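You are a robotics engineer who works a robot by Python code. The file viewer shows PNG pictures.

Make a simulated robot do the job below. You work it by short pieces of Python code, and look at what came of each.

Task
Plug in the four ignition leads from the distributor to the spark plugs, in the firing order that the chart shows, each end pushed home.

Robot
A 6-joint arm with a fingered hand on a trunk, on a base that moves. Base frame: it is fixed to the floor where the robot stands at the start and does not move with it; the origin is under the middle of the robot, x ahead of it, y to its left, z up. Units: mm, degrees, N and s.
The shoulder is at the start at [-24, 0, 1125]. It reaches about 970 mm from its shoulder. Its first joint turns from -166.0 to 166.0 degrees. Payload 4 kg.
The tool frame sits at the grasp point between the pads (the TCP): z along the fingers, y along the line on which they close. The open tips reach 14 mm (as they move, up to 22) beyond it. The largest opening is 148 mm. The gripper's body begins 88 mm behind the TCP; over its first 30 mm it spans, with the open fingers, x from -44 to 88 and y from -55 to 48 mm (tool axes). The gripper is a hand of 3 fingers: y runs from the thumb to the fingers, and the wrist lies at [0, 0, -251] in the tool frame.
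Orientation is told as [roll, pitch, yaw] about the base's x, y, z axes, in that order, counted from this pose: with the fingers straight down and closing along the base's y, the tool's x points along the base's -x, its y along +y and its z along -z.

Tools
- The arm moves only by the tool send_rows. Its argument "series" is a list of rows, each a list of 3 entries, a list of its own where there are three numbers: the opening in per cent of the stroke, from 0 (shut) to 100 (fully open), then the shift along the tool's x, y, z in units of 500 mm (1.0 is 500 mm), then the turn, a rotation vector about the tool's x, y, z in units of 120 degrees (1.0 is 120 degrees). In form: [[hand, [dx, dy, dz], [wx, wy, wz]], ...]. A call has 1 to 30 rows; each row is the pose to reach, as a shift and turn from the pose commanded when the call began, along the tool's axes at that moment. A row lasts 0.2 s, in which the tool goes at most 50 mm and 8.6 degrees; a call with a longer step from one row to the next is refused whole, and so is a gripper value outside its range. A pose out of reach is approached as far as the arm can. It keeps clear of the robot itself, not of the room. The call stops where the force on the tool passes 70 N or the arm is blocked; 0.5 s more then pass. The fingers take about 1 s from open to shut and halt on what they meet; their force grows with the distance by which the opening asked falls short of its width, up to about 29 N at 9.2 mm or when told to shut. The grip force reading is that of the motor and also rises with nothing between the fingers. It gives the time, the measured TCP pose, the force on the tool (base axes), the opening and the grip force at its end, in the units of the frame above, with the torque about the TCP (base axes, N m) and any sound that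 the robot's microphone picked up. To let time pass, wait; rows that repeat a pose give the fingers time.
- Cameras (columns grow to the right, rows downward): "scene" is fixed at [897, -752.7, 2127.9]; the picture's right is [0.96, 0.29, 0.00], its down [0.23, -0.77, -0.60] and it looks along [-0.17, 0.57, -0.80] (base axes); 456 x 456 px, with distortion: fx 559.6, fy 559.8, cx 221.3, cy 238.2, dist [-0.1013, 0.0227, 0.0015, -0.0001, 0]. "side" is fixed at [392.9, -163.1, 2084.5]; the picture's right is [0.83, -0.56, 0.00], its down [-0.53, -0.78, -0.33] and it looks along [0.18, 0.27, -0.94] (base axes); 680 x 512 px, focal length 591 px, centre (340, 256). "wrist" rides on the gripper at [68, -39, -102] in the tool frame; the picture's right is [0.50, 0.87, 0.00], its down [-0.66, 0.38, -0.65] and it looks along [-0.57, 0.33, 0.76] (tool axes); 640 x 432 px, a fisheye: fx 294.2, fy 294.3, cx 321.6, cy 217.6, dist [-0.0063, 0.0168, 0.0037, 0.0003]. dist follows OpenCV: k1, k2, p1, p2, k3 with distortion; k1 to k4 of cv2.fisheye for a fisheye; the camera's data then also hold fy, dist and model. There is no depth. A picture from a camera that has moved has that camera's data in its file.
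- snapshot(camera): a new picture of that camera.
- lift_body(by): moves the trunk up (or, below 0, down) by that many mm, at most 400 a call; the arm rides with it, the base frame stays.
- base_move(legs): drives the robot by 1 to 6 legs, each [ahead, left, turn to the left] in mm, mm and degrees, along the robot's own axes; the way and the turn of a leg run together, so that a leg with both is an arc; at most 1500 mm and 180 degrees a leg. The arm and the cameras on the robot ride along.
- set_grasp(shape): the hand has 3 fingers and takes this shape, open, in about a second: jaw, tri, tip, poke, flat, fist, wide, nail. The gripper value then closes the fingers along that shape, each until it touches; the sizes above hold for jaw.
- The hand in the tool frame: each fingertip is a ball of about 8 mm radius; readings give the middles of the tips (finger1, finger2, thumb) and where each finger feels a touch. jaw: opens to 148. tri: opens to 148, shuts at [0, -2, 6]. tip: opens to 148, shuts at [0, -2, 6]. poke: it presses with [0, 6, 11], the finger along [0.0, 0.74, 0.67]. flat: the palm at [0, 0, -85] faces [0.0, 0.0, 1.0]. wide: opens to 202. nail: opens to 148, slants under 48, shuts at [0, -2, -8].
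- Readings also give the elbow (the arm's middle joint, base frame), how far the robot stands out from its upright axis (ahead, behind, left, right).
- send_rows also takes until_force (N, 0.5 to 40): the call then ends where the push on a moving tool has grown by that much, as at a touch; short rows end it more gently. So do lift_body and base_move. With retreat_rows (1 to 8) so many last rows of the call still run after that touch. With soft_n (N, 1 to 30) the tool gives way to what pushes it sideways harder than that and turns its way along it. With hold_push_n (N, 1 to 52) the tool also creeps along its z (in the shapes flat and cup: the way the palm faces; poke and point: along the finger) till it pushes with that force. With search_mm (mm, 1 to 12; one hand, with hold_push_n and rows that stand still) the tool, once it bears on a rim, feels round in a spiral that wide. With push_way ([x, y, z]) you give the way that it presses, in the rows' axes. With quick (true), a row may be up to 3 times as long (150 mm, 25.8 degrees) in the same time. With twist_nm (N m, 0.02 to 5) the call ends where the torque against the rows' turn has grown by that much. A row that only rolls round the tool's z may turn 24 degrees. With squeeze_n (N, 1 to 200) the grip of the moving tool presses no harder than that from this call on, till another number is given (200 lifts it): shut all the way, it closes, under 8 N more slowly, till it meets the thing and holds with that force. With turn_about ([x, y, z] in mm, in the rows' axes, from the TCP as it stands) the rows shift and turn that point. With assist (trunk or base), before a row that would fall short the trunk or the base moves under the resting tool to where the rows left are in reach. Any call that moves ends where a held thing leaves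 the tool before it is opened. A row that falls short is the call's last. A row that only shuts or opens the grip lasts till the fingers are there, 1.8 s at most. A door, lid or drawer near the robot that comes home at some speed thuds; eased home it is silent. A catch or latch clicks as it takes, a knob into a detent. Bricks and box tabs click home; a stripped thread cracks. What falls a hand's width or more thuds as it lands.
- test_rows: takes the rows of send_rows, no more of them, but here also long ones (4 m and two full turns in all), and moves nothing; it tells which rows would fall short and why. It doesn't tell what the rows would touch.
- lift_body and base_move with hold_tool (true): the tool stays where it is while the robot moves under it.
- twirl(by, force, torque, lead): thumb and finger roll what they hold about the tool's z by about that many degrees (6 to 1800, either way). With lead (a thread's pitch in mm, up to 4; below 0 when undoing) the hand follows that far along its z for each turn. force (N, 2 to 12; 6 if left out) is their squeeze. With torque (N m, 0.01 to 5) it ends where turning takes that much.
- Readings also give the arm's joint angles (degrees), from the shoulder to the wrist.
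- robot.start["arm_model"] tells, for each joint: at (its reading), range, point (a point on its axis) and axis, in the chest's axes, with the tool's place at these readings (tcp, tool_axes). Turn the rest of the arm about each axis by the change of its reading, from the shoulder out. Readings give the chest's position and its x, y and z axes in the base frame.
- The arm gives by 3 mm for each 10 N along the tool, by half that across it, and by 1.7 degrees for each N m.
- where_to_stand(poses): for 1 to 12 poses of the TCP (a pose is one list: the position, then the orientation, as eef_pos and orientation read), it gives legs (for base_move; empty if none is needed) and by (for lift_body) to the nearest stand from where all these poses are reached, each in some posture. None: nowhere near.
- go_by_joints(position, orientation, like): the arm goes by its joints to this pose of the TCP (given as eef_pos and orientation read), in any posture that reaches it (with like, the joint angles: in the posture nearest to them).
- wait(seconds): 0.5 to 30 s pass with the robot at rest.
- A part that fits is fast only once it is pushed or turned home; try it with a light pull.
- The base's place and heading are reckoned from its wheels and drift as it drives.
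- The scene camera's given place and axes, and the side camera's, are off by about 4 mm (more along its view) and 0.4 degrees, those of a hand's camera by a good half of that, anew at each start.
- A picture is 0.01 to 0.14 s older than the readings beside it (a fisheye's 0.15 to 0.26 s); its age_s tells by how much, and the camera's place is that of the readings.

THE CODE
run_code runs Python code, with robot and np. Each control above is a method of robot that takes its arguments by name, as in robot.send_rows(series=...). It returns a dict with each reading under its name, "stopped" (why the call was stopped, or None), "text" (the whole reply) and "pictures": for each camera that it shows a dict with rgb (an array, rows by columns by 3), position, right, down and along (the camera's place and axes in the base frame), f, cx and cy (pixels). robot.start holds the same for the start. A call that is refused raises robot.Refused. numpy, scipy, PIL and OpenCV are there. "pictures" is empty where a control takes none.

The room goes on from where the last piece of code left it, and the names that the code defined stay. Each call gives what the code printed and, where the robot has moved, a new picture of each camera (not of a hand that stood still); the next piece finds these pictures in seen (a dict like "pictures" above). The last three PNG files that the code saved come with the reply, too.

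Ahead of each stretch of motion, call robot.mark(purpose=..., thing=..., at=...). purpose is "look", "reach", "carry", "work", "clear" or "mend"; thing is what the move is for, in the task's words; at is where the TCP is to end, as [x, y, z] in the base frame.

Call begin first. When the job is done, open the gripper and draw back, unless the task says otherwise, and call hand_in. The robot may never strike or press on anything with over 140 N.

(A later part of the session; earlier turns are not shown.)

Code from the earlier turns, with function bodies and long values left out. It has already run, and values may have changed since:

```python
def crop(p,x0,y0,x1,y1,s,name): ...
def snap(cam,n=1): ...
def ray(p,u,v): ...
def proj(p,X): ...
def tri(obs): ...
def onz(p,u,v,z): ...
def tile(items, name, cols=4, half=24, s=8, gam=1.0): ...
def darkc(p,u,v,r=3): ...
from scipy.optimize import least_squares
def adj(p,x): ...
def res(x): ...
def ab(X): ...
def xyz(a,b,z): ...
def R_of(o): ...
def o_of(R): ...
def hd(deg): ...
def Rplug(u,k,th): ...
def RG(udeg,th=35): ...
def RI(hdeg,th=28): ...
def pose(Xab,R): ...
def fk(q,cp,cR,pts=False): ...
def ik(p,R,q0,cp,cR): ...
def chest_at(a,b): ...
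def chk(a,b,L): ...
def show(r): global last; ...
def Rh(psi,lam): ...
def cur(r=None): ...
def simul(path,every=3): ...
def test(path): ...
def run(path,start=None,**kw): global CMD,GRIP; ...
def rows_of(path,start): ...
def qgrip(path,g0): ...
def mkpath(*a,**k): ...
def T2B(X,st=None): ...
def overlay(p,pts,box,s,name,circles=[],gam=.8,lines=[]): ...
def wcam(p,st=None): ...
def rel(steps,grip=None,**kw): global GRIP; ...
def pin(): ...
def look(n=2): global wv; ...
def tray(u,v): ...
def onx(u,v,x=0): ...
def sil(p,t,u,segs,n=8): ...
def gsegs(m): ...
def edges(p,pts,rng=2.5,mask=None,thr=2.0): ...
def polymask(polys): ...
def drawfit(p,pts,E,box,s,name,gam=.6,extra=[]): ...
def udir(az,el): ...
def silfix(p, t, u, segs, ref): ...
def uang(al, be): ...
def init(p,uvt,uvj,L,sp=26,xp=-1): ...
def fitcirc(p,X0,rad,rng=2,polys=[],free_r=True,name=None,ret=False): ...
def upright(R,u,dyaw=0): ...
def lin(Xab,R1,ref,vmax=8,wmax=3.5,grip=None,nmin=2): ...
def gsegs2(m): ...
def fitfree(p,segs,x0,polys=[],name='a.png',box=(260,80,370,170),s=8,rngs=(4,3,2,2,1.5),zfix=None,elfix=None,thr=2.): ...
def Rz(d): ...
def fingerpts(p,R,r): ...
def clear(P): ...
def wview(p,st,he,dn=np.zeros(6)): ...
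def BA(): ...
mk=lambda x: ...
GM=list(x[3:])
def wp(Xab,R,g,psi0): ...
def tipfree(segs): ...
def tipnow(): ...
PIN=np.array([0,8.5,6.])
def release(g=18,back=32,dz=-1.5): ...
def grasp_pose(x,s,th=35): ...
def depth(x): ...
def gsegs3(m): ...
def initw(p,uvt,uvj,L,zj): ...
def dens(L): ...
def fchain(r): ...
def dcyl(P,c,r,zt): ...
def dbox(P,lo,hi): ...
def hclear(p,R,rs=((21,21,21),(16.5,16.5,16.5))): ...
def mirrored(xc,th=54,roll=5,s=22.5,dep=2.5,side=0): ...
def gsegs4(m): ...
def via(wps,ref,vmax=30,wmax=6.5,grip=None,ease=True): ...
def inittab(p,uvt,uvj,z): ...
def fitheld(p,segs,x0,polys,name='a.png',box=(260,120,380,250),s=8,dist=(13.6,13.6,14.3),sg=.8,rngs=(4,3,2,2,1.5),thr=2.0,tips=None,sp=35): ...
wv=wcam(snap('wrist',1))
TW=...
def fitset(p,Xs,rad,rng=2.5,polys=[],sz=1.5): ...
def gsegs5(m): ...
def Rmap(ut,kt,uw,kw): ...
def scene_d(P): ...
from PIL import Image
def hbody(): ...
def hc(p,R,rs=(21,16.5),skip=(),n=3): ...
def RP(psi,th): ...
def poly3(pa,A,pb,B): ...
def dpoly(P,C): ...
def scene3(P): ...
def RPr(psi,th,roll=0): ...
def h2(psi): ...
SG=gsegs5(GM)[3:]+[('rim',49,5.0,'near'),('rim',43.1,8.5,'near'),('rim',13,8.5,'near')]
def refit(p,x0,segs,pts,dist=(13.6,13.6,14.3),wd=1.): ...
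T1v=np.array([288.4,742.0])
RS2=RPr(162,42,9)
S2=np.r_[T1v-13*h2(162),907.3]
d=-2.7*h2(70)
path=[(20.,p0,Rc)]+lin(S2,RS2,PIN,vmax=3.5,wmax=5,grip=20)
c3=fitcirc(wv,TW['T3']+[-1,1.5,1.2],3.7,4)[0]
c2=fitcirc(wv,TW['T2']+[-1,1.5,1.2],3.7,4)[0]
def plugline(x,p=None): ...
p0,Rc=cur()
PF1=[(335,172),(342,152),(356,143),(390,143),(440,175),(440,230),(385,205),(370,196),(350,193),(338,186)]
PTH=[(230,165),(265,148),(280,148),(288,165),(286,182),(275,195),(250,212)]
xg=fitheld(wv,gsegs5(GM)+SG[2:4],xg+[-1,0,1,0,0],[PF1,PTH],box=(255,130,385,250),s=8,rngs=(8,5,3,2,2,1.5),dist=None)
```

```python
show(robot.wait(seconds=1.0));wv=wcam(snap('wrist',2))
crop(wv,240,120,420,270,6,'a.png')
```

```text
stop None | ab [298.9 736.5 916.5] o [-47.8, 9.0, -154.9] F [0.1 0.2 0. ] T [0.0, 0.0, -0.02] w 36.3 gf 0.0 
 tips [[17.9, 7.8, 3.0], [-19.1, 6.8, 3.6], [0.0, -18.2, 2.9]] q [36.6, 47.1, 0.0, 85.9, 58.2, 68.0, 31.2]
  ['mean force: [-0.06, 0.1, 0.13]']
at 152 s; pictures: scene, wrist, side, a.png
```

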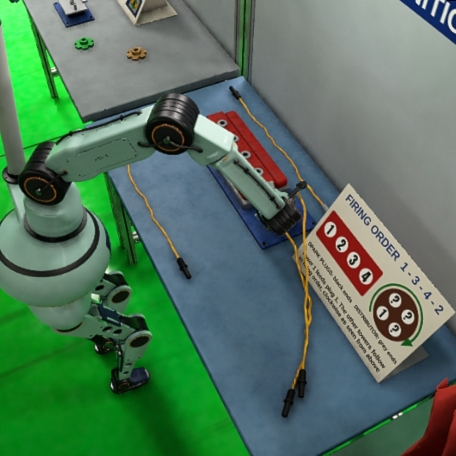

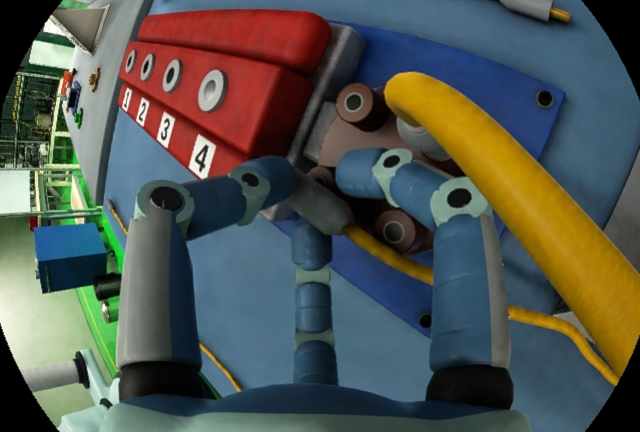

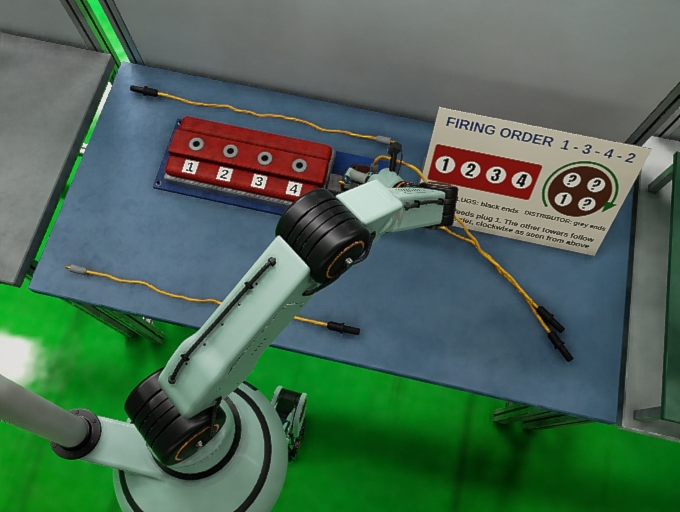

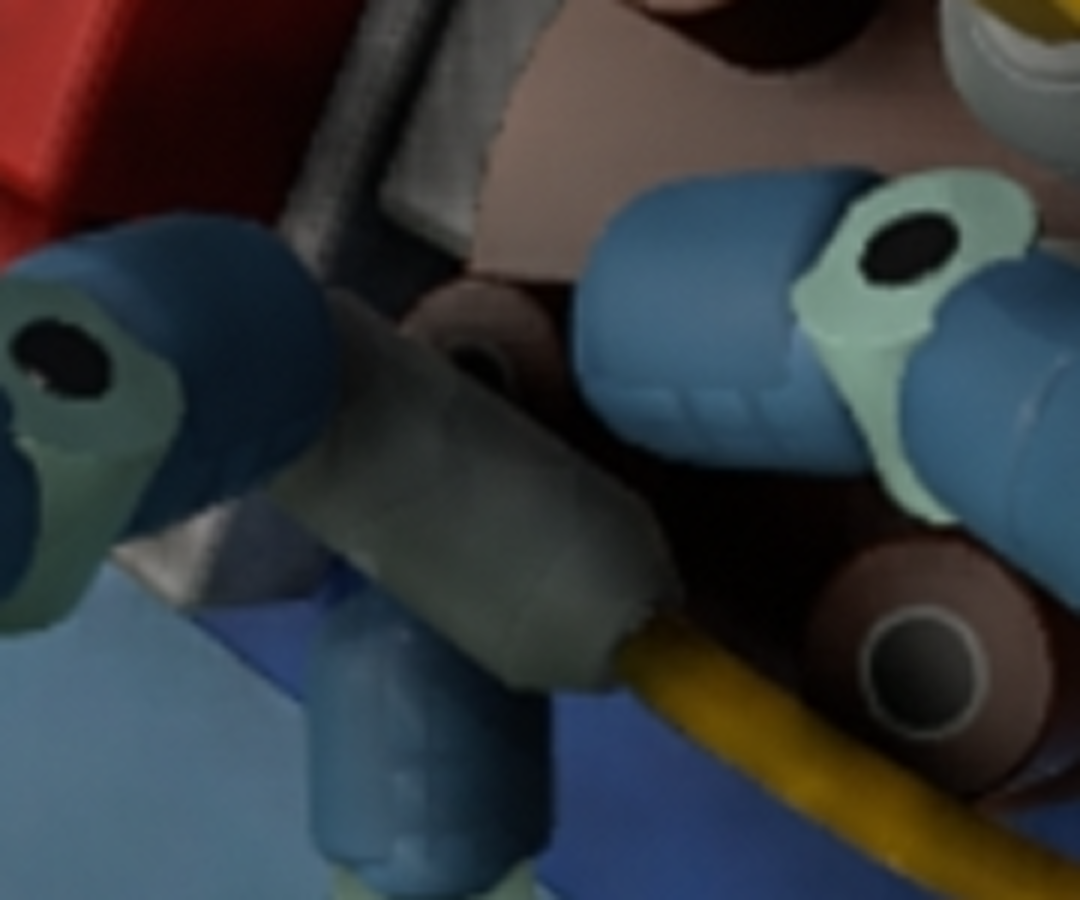

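```python
rel([(0,0,0)],grip=28);look()
PF1=[(345,172),(352,148),(366,138),(400,138),(440,175),(440,230),(395,200),(375,194),(358,191),(348,184)]
PTH=[(220,160),(255,140),(272,140),(280,160),(278,178),(266,192),(240,210)]
crop(wv,240,120,420,270,6,'b.png')
x0=np.array([267,738,914.5,172,3.])
xf=fitfree(wv,gsegs5(GM)+SG[2:4],x0,[PF1,PTH],box=(255,130,385,250),s=8,rngs=(6,4,3,2,2,1.5),zfix=914.5)
```

```text
stop None | ab [298.8 736.4 916.4] o [-47.8, 9.0, -154.9] F [-1.1 -0.2  0.5] T [0.02, -0.02, 0.02] w 41.2 gf 0.1 
 tips [[23.7, 14.2, 6.3], [-23.6, 13.2, 6.1], [-0.6, -28.5, 6.9]] q [36.6, 47.1, 0.0, 86.0, 58.2, 68.0, 31.2]
  ['mean force: [-0.43, -0.03, 0.12]', 'touch: [[46.0, 21.1, -7.1], -, -]', "joints allow a turn about the tool's z of: [140.0, -200.0]"]
stop None | ab [298.7 736.2 916.6] o [-47.8, 9.0, -155.0] F [-0.2 -0.5 -0.1] T [0.06, 0.01, 0.01] w 42.0 gf 0.0 
 tips [[24.8, 14.3, 6.0], [-25.4, 14.0, 5.3], [-0.6, -28.5, 6.9]] q [36.6, 47.0, 0.0, 86.0, 58.2, 68.0, 31.2]
  ['mean force: [-1.11, -0.37, 0.05]', 'touch: [[45.8, 20.6, -5.0], -, -]']
tip [266.  740.8 914.5] az,el [169.6  13.8] res 0.48 68
at 154 s; pictures: scene, wrist, side, b.png, a.png
```

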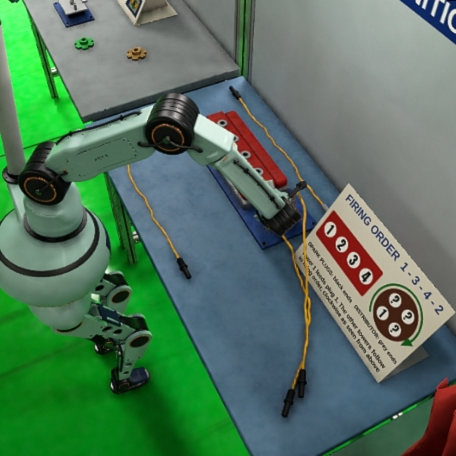

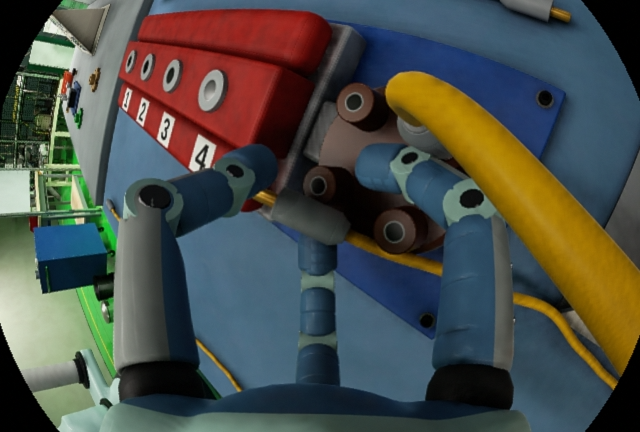

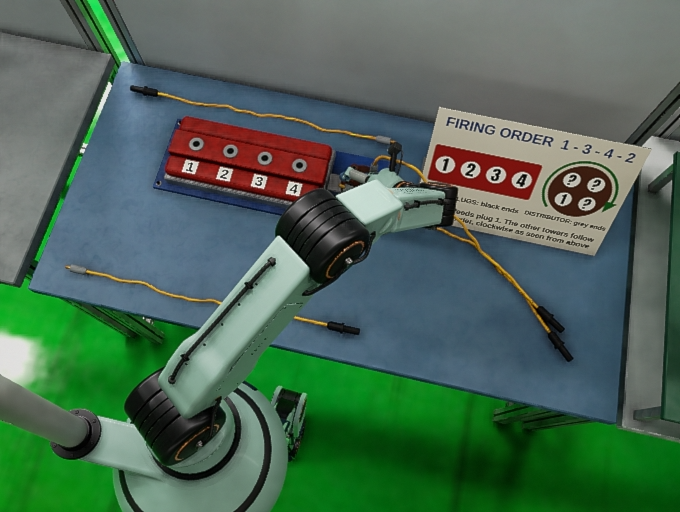

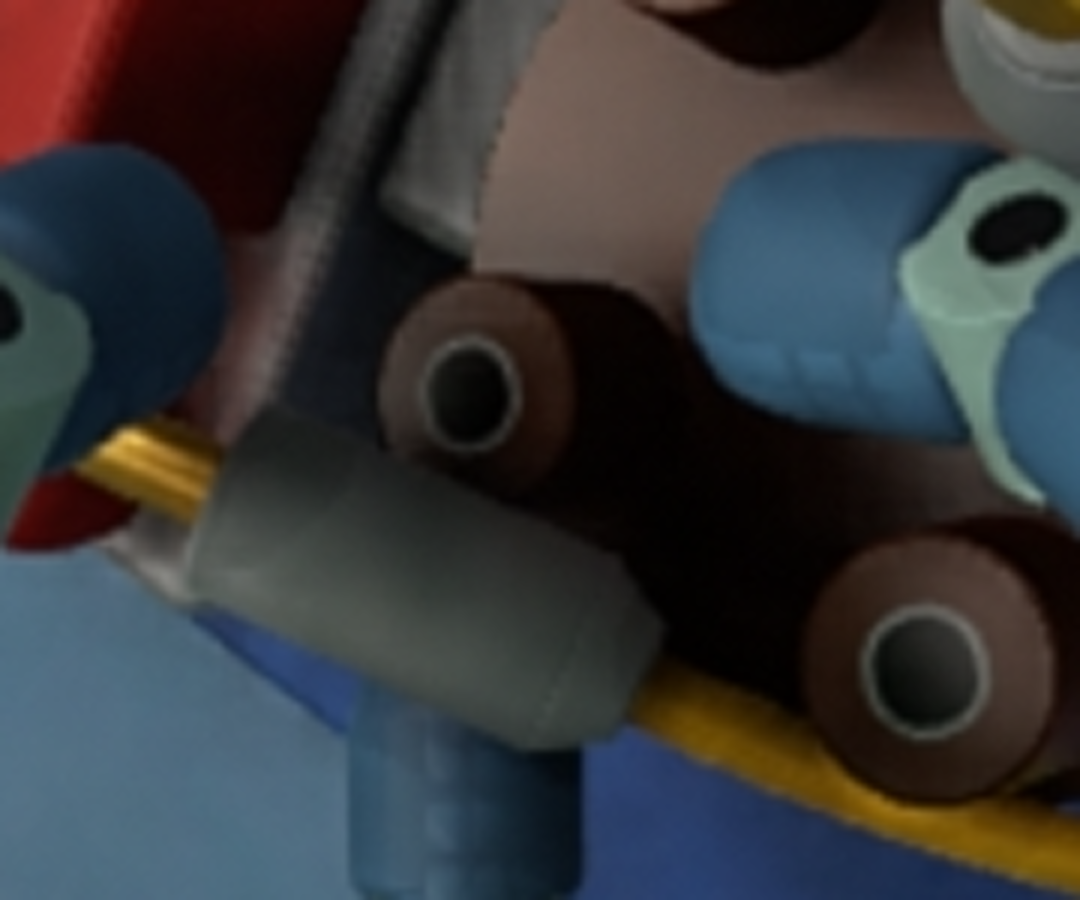

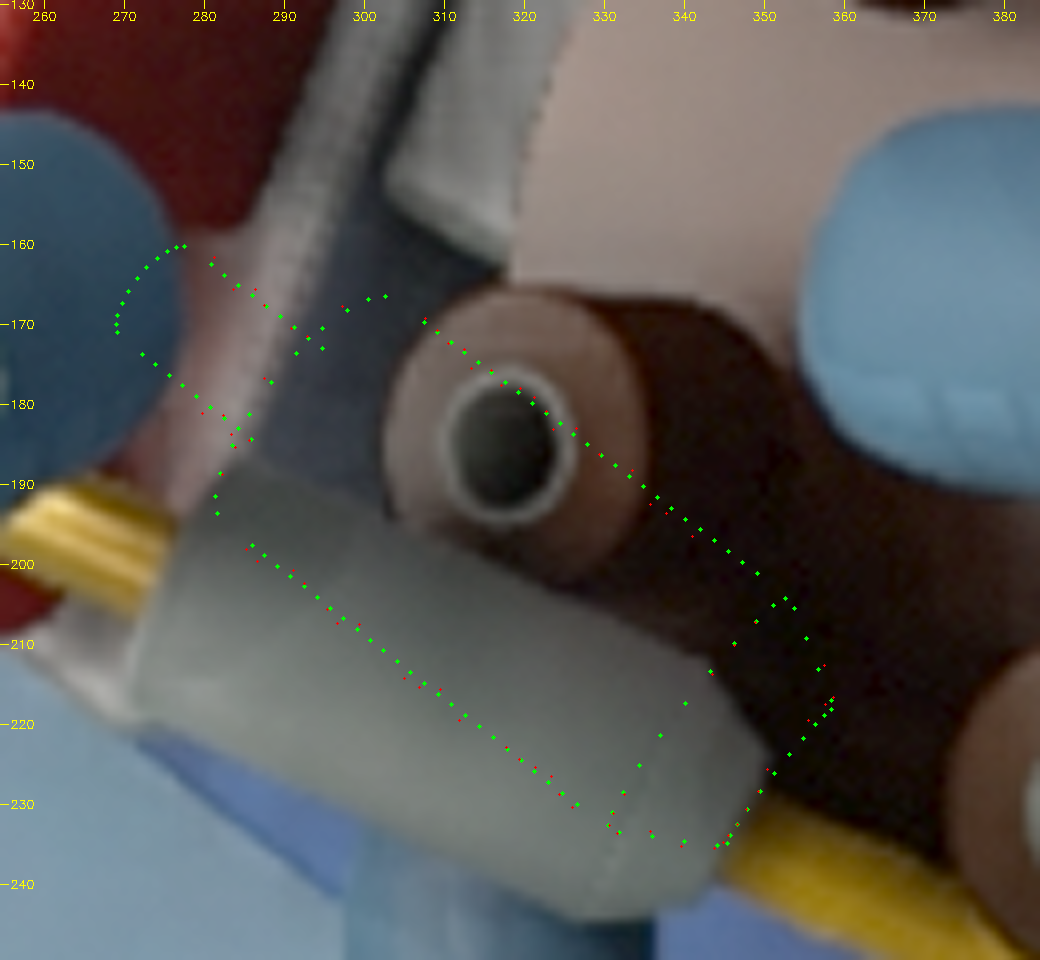

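```python
print('touch at',ab(T2B(np.array(last['touch'][0]))))
tips=ab(T2B(np.array(last['fingertips'])));print(tips)
PTH=[(220,160),(255,140),(272,140),(280,160),(278,178),(268,188),(256,193),(240,210)]
def init2(p,uvt,uvj,zj,L=49):
    j=onz(p,*uvj,zj);o,d=ray(p,*uvt);b=(j-o)@d;c=np.linalg.norm(j-o)**2-b*b
    out=[]
    for sg in(-1,1):
        t=o+d*(b+sg*np.sqrt(max(L*L-c,0)));e=ab(t-j);out.append(np.r_[ab(t),np.degrees(np.arctan2(e[1],e[0])),np.degrees(np.arcsin(e[2]/np.linalg.norm(e)))])
    return out
SF=gsegs5(GM)+[('rim',49,5.0,'near'),('rim',43.1,8.5,'near')]
for zj in (905,912,919):
    x0=init2(wv,(254,194),(346,231),zj)[0]
    xf=fitfree(wv,SF,x0,[PTH],box=(245,150,375,260),s=8,rngs=(4,3,2,2,1.5))
    u=ab(udir(*xf[3:5]));d=tips-xf[:3];print('   s',(-d@u).round(1),'dist',np.linalg.norm(d-np.outer(d@u,u),axis=1).round(1))
    tt=np.radians(np.arange(0,360,5));Rm=np.c_[288+10*np.cos(tt),741+10*np.sin(tt),np.full(len(tt),904.3)];d=Rm-xf[:3];dd=np.linalg.norm(d-np.outer(d@u,u),axis=1);print('   rim',dd.min().round(1),(-d@u)[dd.argmin()].round(1),[(xf[:3]-s*u).round(1) for s in(20,36,49)])
```

```text
touch at [[330.  775.5 912. ]]
[[311.9 760.  906. ]
 [296.8 712.7 898.9]
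 [274.7 740.7 932.8]]
tip [286.  733.2 937.9] az,el [157.6  63.3] res 0.34 80
   s [34.7 42.9 -1.4] dist [34.7 15.  14.5]
   rim 8.9 33.5 [array([294.4, 729.8, 920.1]), array([301. , 727. , 905.8]), array([306.4, 724.8, 894.2])]
tip [303.8 744.  964.1] az,el [142.9  72.5] res 0.35 52
   s [54.4 66.2 23.4] dist [27.1 30.  35.9]
   rim 21.1 56.5 [array([308.6, 740.3, 945. ]), array([312.4, 737.4, 929.7]), array([315.6, 735.1, 917.3])]
tip [306.  745.2 966.3] az,el [140.8  71.7] res 0.47 56
   s [55.7 68.3 25.1] dist [28.  32.2 38.7]
   rim 24.0 58.2 [array([310.9, 741.2, 947.3]), array([314.8, 738.1, 932.1]), array([317.9, 735.5, 919.8])]
at 154 s; pictures: a.png
```

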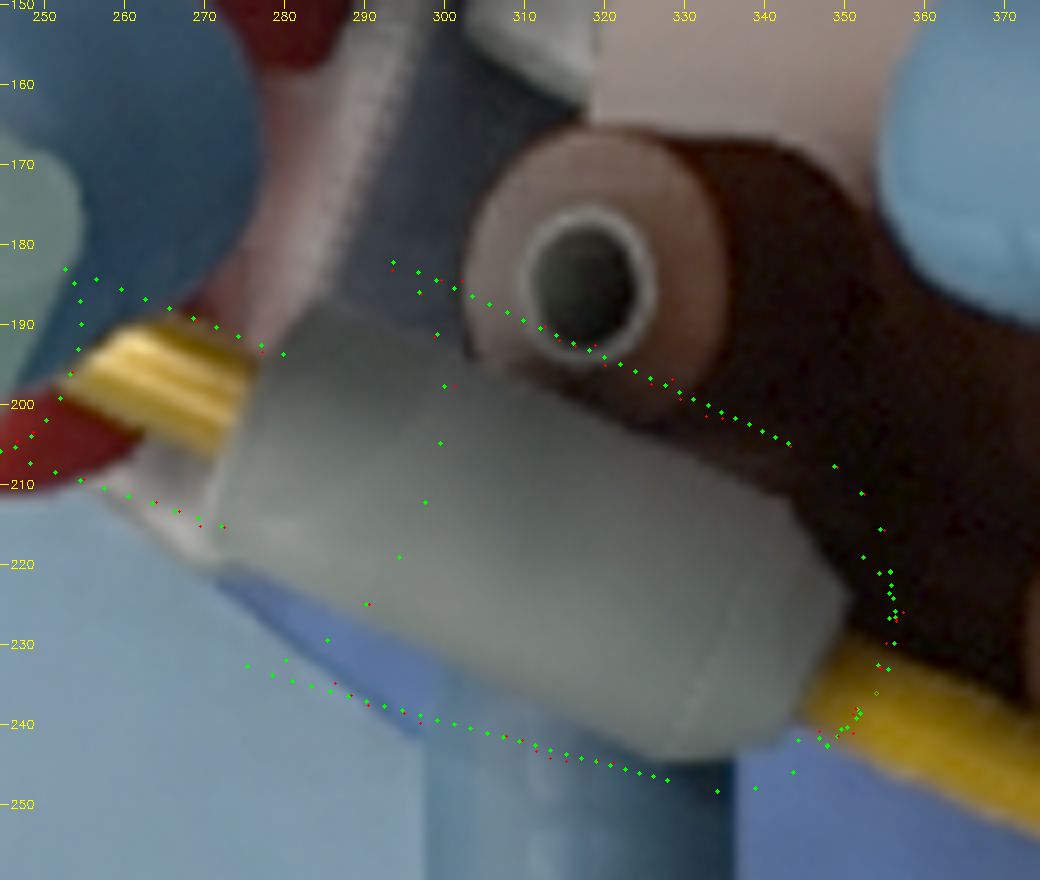

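```python
def silpt(p,t,u,s,r,sgn):
    C=np.array(p['position']);v=(C-t)-((C-t)@u)*u;D=np.linalg.norm(v);e1=v/D;e2=np.cross(u,e1);ca=r/D
    return t-s*u+r*(ca*e1+sgn*np.sqrt(1-ca*ca)*e2)
def cornerfit(p,x0,C):
    best=None
    for sg in(1,-1):
        f=lambda x:(proj(p,[silpt(p,xyz(*x[:3]),udir(*x[3:5]),s,r,sg*k) for s,r,k,uv in C])-np.array([c[3] for c in C])).ravel()
        s_=least_squares(f,x0)
        if best is None or s_.cost<best.cost:best=s_
    print('corner',best.x.round(1),np.abs(best.fun).max().round(1));return best.x
x0=cornerfit(wv,np.array([265,730,925,175,25.]),[(13,8.5,1,(284,186.5)),(13,8.5,-1,(270.5,217.5)),(43.1,8.5,1,(343.5,212)),(43.1,8.5,-1,(327,244)),(49,5,1,(351,224)),(49,5,-1,(342,242)),(0,3.5,-1,(252,198))])
xf=fitfree(wv,[('side',1,3.5,11,3.5),('side',13,8.5,43.1,8.5),('side',43.1,8.5,49,5),('rim',13,8.5,'near'),('rim',49,5.,'near')],x0,[PTH],box=(245,150,375,260),s=8,rngs=(2,1.5,1.5))
def rep(xf):
    u=ab(udir(*xf[3:5]));d=tips-xf[:3];print('   s',(-d@u).round(1),'dist',np.linalg.norm(d-np.outer(d@u,u),axis=1).round(1))
    d=Rm-xf[:3];dd=np.linalg.norm(d-np.outer(d@u,u),axis=1);print('   rim',dd.min().round(1),(-d@u)[dd.argmin()].round(1),[(xf[:3]-s*u).round(1) for s in(20,36,49,70)])
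rep(x0);rep(xf)
```

```text
corner [266.7 726.9 922.2 180.7  25.2] 1.1
tip [266.1 726.3 920.5] az,el [181.3  22.4] res 0.2 93
   s [48.2 37.   2.9] dist [32.9 16.8 18.9]
   rim 7.1 30.8 [array([284.8, 727.1, 913.7]), array([299.2, 727.3, 906.9]), array([311. , 727.4, 901.3]), array([330. , 727.6, 892.4])]
   s [48.6 36.3  3.5] dist [32.9 16.6 20.5]
   rim 7.0 30.5 [array([284.5, 726.7, 912.8]), array([299.3, 727.1, 906.7]), array([311.3, 727.3, 901.8]), array([330.7, 727.8, 893.8])]
at 154 s; pictures: a.png
```

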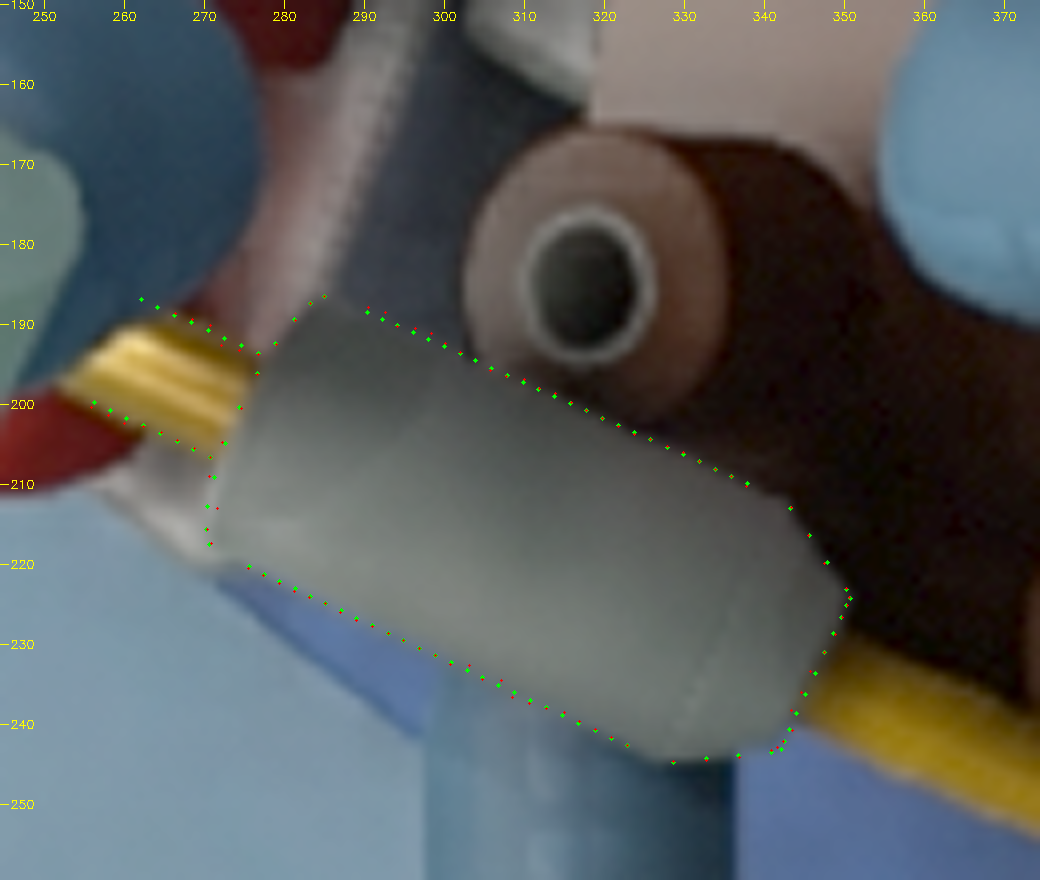

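```python
_fc=fchain
def fchain(r):
    ex=[np.r_[np.array([np.cos(np.radians(a)),np.sin(np.radians(a)),0])*(rr+13.5)+[0,0,-8],9.8] for a,rr in zip((30,150,-90),r)]
    return np.vstack([_fc(r),ex])
OFF=np.array([-1.7,1.0,1.7])
def tipsw(X,R,r):
    p=xyz(*X)-R@PIN;return ab(p+np.array([[.866*r,.5*r,6],[-.866*r,.5*r,6],[0,-r,6]])@R.T)
def hco(X,R,rs,n=4):return [c[:2] for c in hc(xyz(*(X-OFF))-R@PIN,R,rs,n=n)]
print('now',hco(pin(),cur()[1],(28.7,)))
for psi,th,ro in((168,34,16),(168,38,16),(171,36,18),(165,36,14),(171,36,22)):
    R=RPr(psi,th,ro);X=np.array([300,738,910.]);X+=np.array([299,719.5,904.5])-tipsw(X,R,23.5)[1]
    print(psi,th,ro,X.round(1),tipsw(X,R,23.5).round(1).tolist(),hco(X,R,(23.5,)))
for psi,th,ro in((170,40,14),(172,40,16),(170,38,16)):
    R=RPr(psi,th,ro);X=np.array([301,737,907.5])
    print(psi,th,ro,tipsw(X,R,16.3).round(1).tolist(),hco(X,R,(16.3,18)))
```

```text
now [('bootT4', 1.6), ('cordB', 2.2), ('T4', 2.7), ('cap', 5.5)]
168 34 16 [301.1 738.3 912.7] [[307.1, 757.8, 915.7], [299.0, 719.5, 904.5], [282.1, 734.9, 938.2]] [('cordB', 2.5), ('bootT4', 3.6), ('cap', 7.4), ('T1', 7.8)]
168 38 16 [301.  738.4 912.6] [[307.1, 757.8, 915.7], [299.0, 719.5, 904.5], [280.2, 735.7, 936.8]] [('bootT4', 3.8), ('cap', 7.5), ('T1', 7.8), ('cordB', 8.7)]
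171 36 18 [300.  738.1 913.3] [[305.1, 757.7, 917.1], [299.0, 719.5, 904.5], [280.2, 733.2, 937.9]] [('bootT4', 1.7), ('cordB', 7.4), ('cap', 7.4), ('T1', 7.8)]
165 36 14 [302.1 738.5 912. ] [[309.2, 757.6, 914.3], [299.0, 719.5, 904.5], [282.3, 737.3, 937.1]] [('cordB', 2.4), ('bootT4', 3.8), ('cap', 7.6), ('T1', 7.8)]
171 36 22 [299.9 737.5 914.6] [[304.9, 756.8, 919.7], [299.0, 719.5, 904.5], [279.8, 730.8, 938.6]] [('bootT4', 3.5), ('cap', 7.3), ('T1', 7.7), ('cordB', 8.2)]
170 40 14 [[303.1, 750.5, 911.2], [298.4, 723.5, 904.3], [284.5, 735.2, 925.9]] [('T1', 3.9), ('bootT4', 5.7), ('cap', 6.2), ('cordB', 6.2)]
172 40 16 [[302.7, 750.4, 911.6], [298.9, 723.5, 903.9], [284.5, 734.0, 925.8]] [('T1', 3.9), ('bootT4', 4.8), ('cap', 5.6), ('cordB', 8.4)]
170 38 16 [[303.1, 750.3, 911.7], [298.4, 723.6, 903.9], [285.0, 734.3, 926.3]] [('T1', 3.9), ('cordB', 4.8), ('cap', 5.5), ('bootT4', 6.2)]
at 154 s; pictures: none, as the robot has not moved
```

```python
RA=RPr(168,37,16);XA=np.array([301,738.3,912.5])
robot.mark(purpose='mend',thing='grey end of the second lead',at=[float(v) for v in xyz(*XA)-RA@PIN])
path=lin(XA,RA,PIN,vmax=2.5,wmax=3,grip=21)
run(path);look();print(pin())
tips=ab(T2B(np.array(last['fingertips'])));print(tips)
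crop(wv,240,120,420,270,6,'b.png')
```

```text
stop None | ab [300.8 735.2 922.5] o [-53.1, 15.5, -148.6] F [-2.  -1.1 -1. ] T [0.01, 0.02, 0.02] w 31.3 gf 3.2 
 tips [[16.7, 9.2, 4.0], [-19.2, 11.1, 5.2], [-0.4, -21.2, 5.4]] q [38.1, 50.5, 0.0, 82.0, 59.7, 75.4, 21.3]
  ['touch: [-, [-13.7, 9.6, 2.3], [-1.5, -16.3, 6.8]]', "joints allow a turn about the tool's z of: [150.0, -190.0]"]
stop None | ab [300.9 735.3 922.6] o [-53.1, 15.5, -148.7] F [ 0.7 -0.5 -0.9] T [0.03, 0.04, 0.01] w 31.1 gf 0.5 
 tips [[17.5, 9.7, 5.2], [-19.2, 11.1, 5.2], [-0.7, -22.3, 4.6]] q [38.1, 50.5, 0.0, 82.0, 59.7, 75.4, 21.4]
  ['mean force: [-1.27, 0.07, 0.12]', 'touch: [-, [-13.6, 10.1, 3.4], -]']
[301.8 738.  912.6]
[[306.6 754.3 916.8]
 [300.2 719.8 905.9]
 [283.2 734.2 936.9]]
at 156 s; pictures: scene, wrist, side, b.png
```

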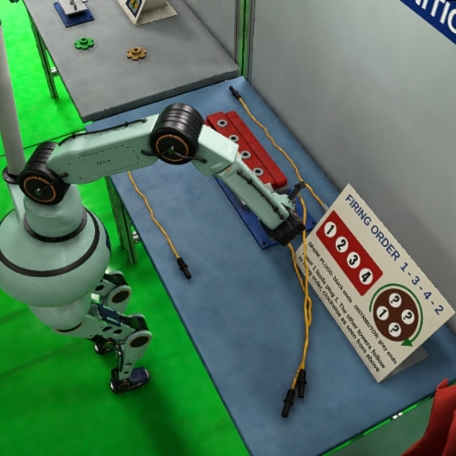

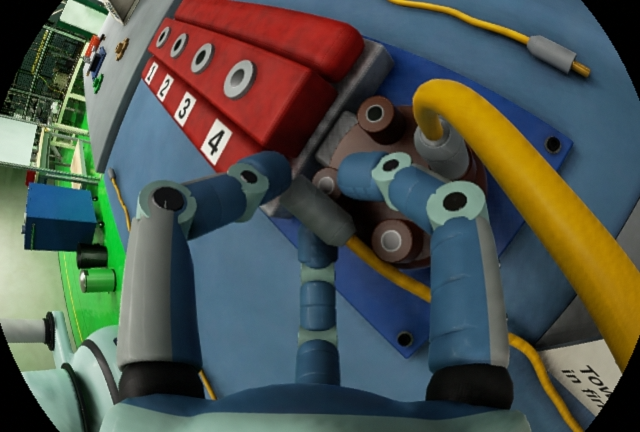

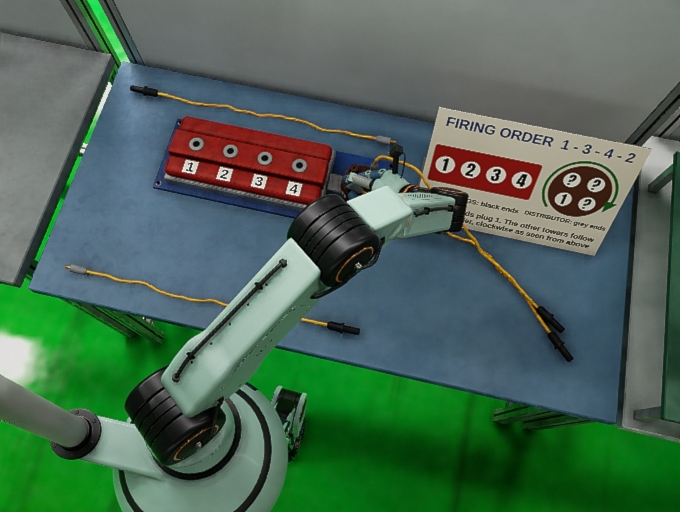

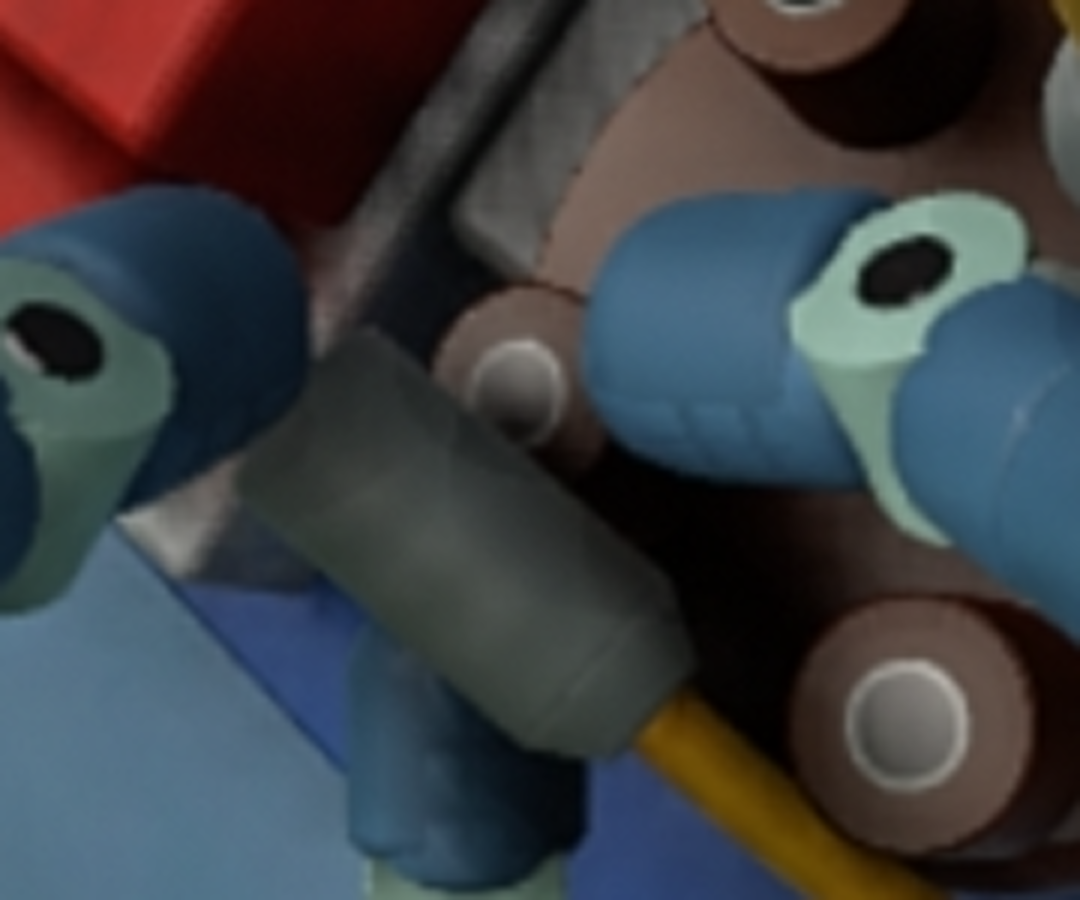

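```python
cv=lambda u,v:(240+u/6-.5,120+v/6-.5)
PTH=[(220,160),(255,148),(280,150),(292,165),(291,184),(279,196),(250,215)]
x0=cornerfit(wv,np.array([268,734,922,175,15.]),[(13,8.5,1,cv(375,325)),(13,8.5,-1,cv(236,492)),(43.1,8.5,1,cv(665,572)),(43.1,8.5,-1,cv(522,745)),(49,5,1,cv(698,668)),(49,5,-1,cv(615,762))])
SF=[('side',13,8.5,43.1,8.5),('side',43.1,8.5,49,5),('rim',13,8.5,'near'),('rim',49,5.,'near'),('rim',43.1,8.5,'near')]
xf=fitfree(wv,SF,x0,[PTH],box=(245,150,375,260),s=8,rngs=(2,1.5,1.5))
off=fitset(wv,[TW['T3'],TW['T2']],3.7,rng=4)
Rm=np.c_[289.7+off[0]+10*np.cos(tt),740+off[1]+10*np.sin(tt),np.full(len(tt),902.6+off[2])]
rep(x0);rep(xf)
```

```text
corner [271.4 734.  926.4 175.7  19.4] 1.0
tip [272.2 734.3 927.9] az,el [174.9  22. ] res 0.15 70
set offset [-1.8  1.   1.8] res 0.4
   s [34.9 35.   7.7] dist [23.  15.2 13.9]
   rim 12.9 30.5 [array([290.2, 732.6, 919.8]), array([305.2, 731.5, 914.4]), array([317.5, 730.5, 910.1]), array([337.2, 729.1, 903.1])]
   s [34.3 35.4  6.9] dist [23.  15.2 12.6]
   rim 13.2 30.9 [array([290.6, 732.7, 920.4]), array([305.4, 731.4, 914.4]), array([317.4, 730.3, 909.5]), array([336.8, 728.6, 901.6])]
at 156 s; pictures: a.png
```

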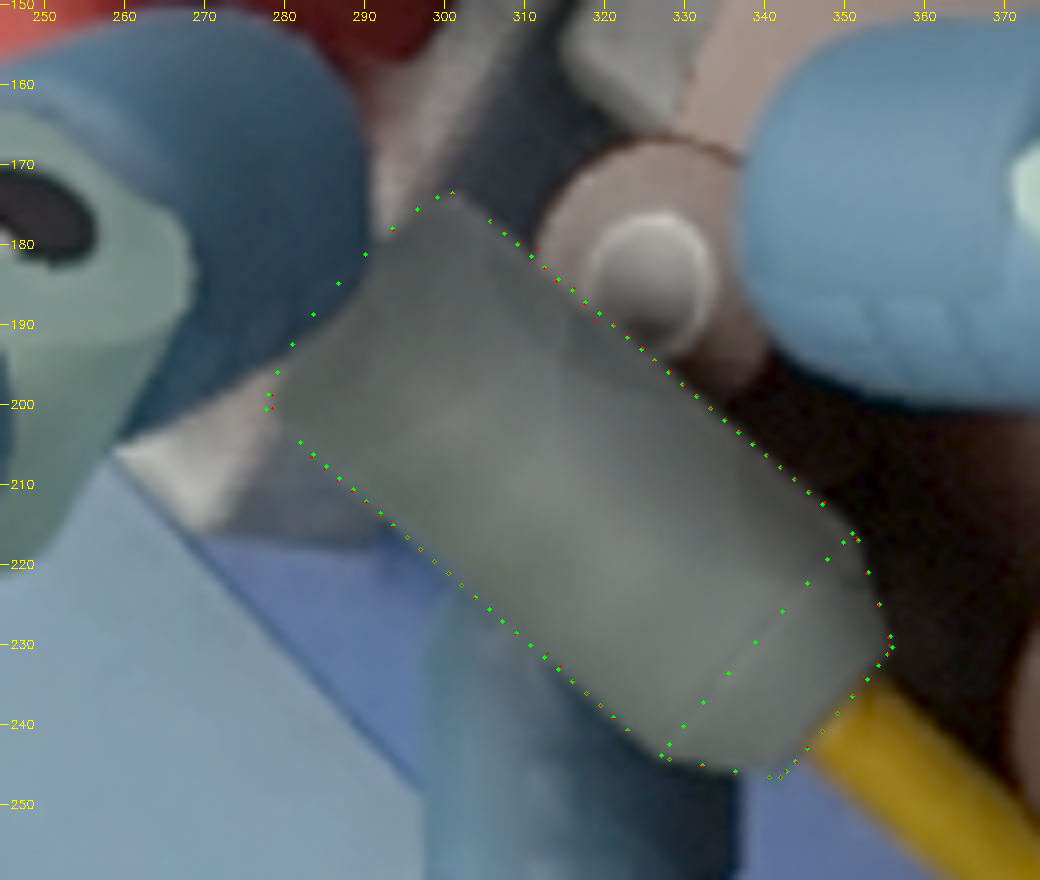

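```python
Xn=pin();f2=tips[1].copy()
for psi,th,ro in((170,30,20),(172,30,22),(172,28,24)):
    R=RPr(psi,th,ro);X=Xn.copy();X+=tipsw(Xn,cur()[1],22.2)[1]+[2,0,-.5]-tipsw(X,R,22.2)[1]
    print(psi,th,ro,X.round(1),tipsw(X,R,22.2).round(1).tolist(),hco(X,R,(22.2,17)))
RB=RPr(172,30,21);XB=Xn+tipsw(Xn,cur()[1],22.2)[1]+[2,0,-.5]-tipsw(Xn,RB,22.2)[1]
XC=XB+tipsw(XB,RB,22.2)[1]+[0,1,1.5]-tipsw(XB,RB,16.5)[1];print(XB,XC,tipsw(XC,RB,16.5).round(1),hco(XC,RB,(16.5,)))
```

```text
170 30 20 [303.4 737.3 913.6] [[307.9, 755.6, 918.1], [301.6, 720.1, 904.9], [286.7, 731.0, 938.6]] [('cordB', 2.4), ('bootT4', 4.9), ('T1', 5.7), ('cap', 7.4)]
172 30 22 [302.7 737.1 914.2] [[306.6, 755.4, 919.3], [301.6, 720.1, 904.9], [286.1, 729.3, 938.9]] [('bootT4', 4.1), ('cordB', 4.9), ('T1', 5.7), ('cap', 7.3)]
172 28 24 [302.7 736.7 914.9] [[306.5, 754.8, 920.6], [301.6, 720.1, 904.9], [286.9, 727.8, 939.6]] [('bootT4', 4.6), ('cordB', 5.8), ('T1', 5.8), ('cap', 7.2)]
[302.7 737.2 913.9] [303.6 734.3 911.4] [[305.3 747.5 916.7]
 [301.6 721.1 906.4]
 [290.2 728.4 931.6]] [('cordB', 2.3), ('T1', 7.8), ('cap', 8.8), ('T2', 9.4)]
at 156 s; pictures: none, as the robot has not moved
```

```python
path=lin(XB,RB,PIN,vmax=2,wmax=3.5,grip=21)
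for f,g in((.45,17),(.9,13),(1,9.5),(1,9.5),(1,9.5)):path.append((g,xyz(*(XB+(XC-XB)*f))-RB@PIN,RB))
run(path,squeeze_n=13);look();print(pin())
crop(wv,240,120,420,270,6,'b.png')
```

```text
stop None | ab [304.4 731.1 921.6] o [-60.0, 21.2, -144.8] F [-0.7  0.1  0. ] T [0.02, 0.03, -0.04] w 26.5 gf 9.3 
 tips [[10.9, 7.0, 3.2], [-14.5, 9.0, 4.3], [0.5, -18.7, 3.6]] q [39.6, 55.7, 0.0, 76.6, 61.4, 84.0, 13.8]
  ['mean force: [-0.56, 0.09, 0.18]', 'touch: [[4.4, 4.7, 3.0], [-10.2, 7.1, 1.4], [-0.8, -13.2, 4.5]]', "joints allow a turn about the tool's z of: [150.0, -180.0]"]
stop None | ab [304.3 731.2 921.6] o [-60.0, 21.2, -144.8] F [-0.1  0.1  0.5] T [0.01, 0.01, -0.01] w 25.7 gf 8.8 
 tips [[10.9, 7.0, 3.2], [-14.5, 9.0, 4.3], [0.1, -17.6, 4.2]] q [39.5, 55.7, 0.0, 76.6, 61.4, 84.0, 13.8]
  ['mean force: [-0.55, 0.37, -0.1]', 'touch: [[4.5, 5.2, 2.5], [-9.8, 8.4, 1.8], [-1.0, -12.9, 4.5]]']
[303.9 735.  911.9]
at 158 s; pictures: scene, wrist, side, b.png
```

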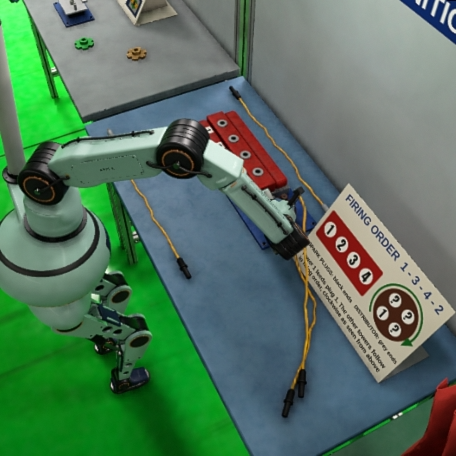

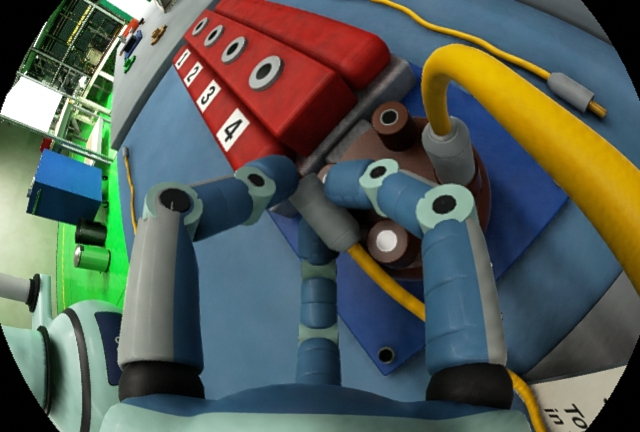

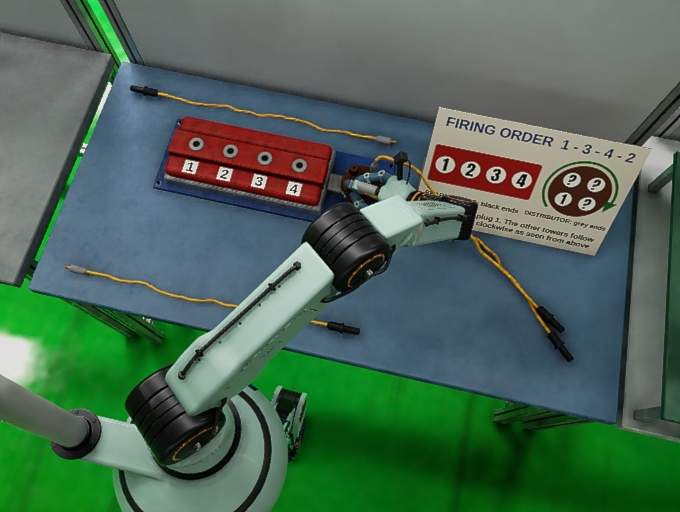

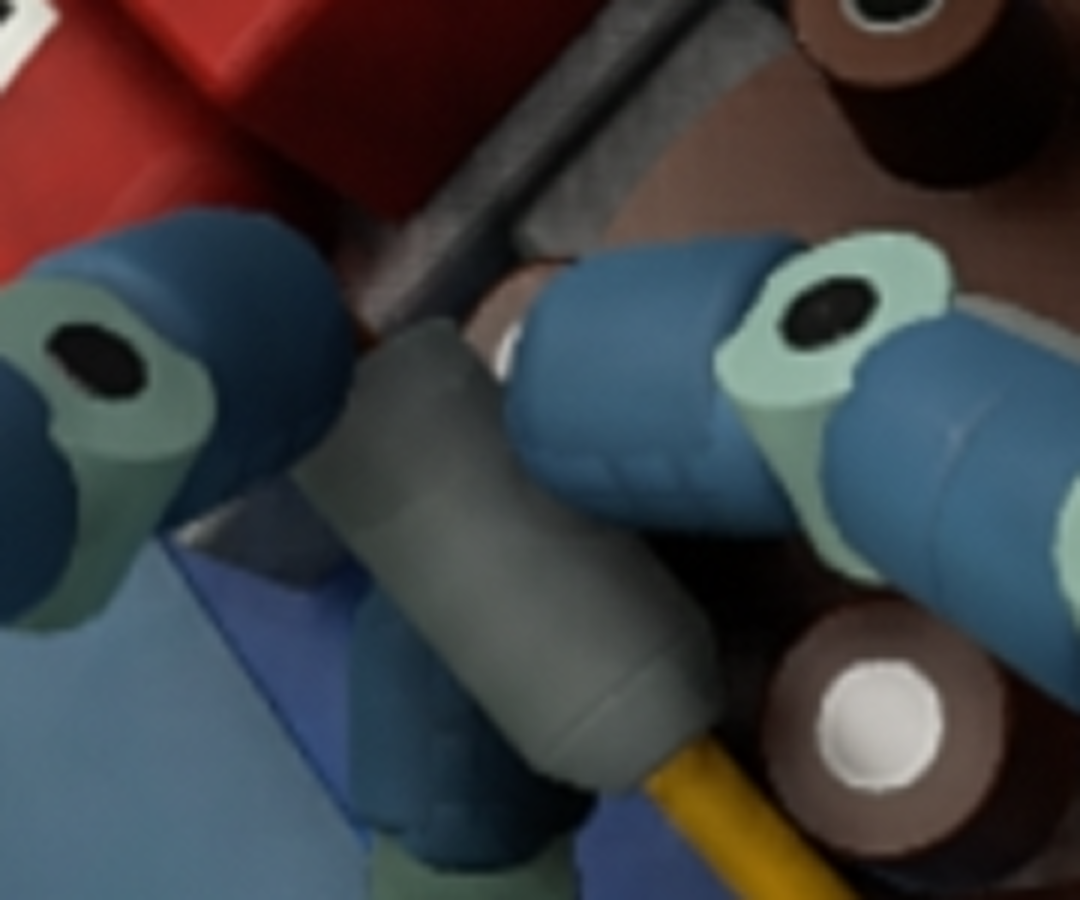

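```python
def totool(xf,p=None):
    pp,R=(p or wv)['st'];t=R.T@(xyz(*xf[:3])-pp);u=R.T@udir(*xf[3:5])
    return np.r_[t,np.degrees(np.arctan2(-u[1],u[2])),np.degrees(np.arcsin(u[0]))]
PTH=[(220,160),(262,152),(286,154),(300,172),(298,188),(286,200),(250,220)]
PF1=[(323,186),(327,168),(338,160),(380,156),(440,175),(440,230),(385,215),(370,210),(345,209),(328,201)]
x0=cornerfit(wv,np.array([268,734,922,175,15.]),[(13,8.5,1,cv(455,317)),(13,8.5,-1,cv(290,472)),(43.1,8.5,1,cv(708,622)),(43.1,8.5,-1,cv(535,768)),(49,5,1,cv(722,712)),(49,5,-1,cv(618,794))])
xg=fitheld(wv,SF,totool(x0),[PF1,PTH],box=(265,150,385,265),s=8,rngs=(2,1.5,1.5),sg=1.)
depth(xg);plugline(xg)
```

```text
corner [279.  733.  927.3 173.4  27.6] 1.2
tool tip [ -2.2 -15.4  20.8] al,be [45.7  0.2] dist [13.5 13.3 13.7] res 0.19 60
table tip [278.4 731.6 923.5] tilt a,b deg [-55.4   2.2]
f1 s 28.3 above axis -3.0 side 13.2
f2 s 29.0 above axis -5.2 side -12.2
th s 10.0 above axis 13.5 side 2.3
heading 177.8 pitch 14.7
13 [291.  731.1 920.2]
20 [297.7 730.9 918.4]
25 [302.6 730.7 917.2]
30 [307.4 730.5 915.9]
36 [313.2 730.3 914.4]
43 [320.  730.  912.6]
[[306.8 743.9 918.4]
 [303.7 721.2 907.1]
 [291.3 728.3 933.9]]
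at 158 s; pictures: a.png
```

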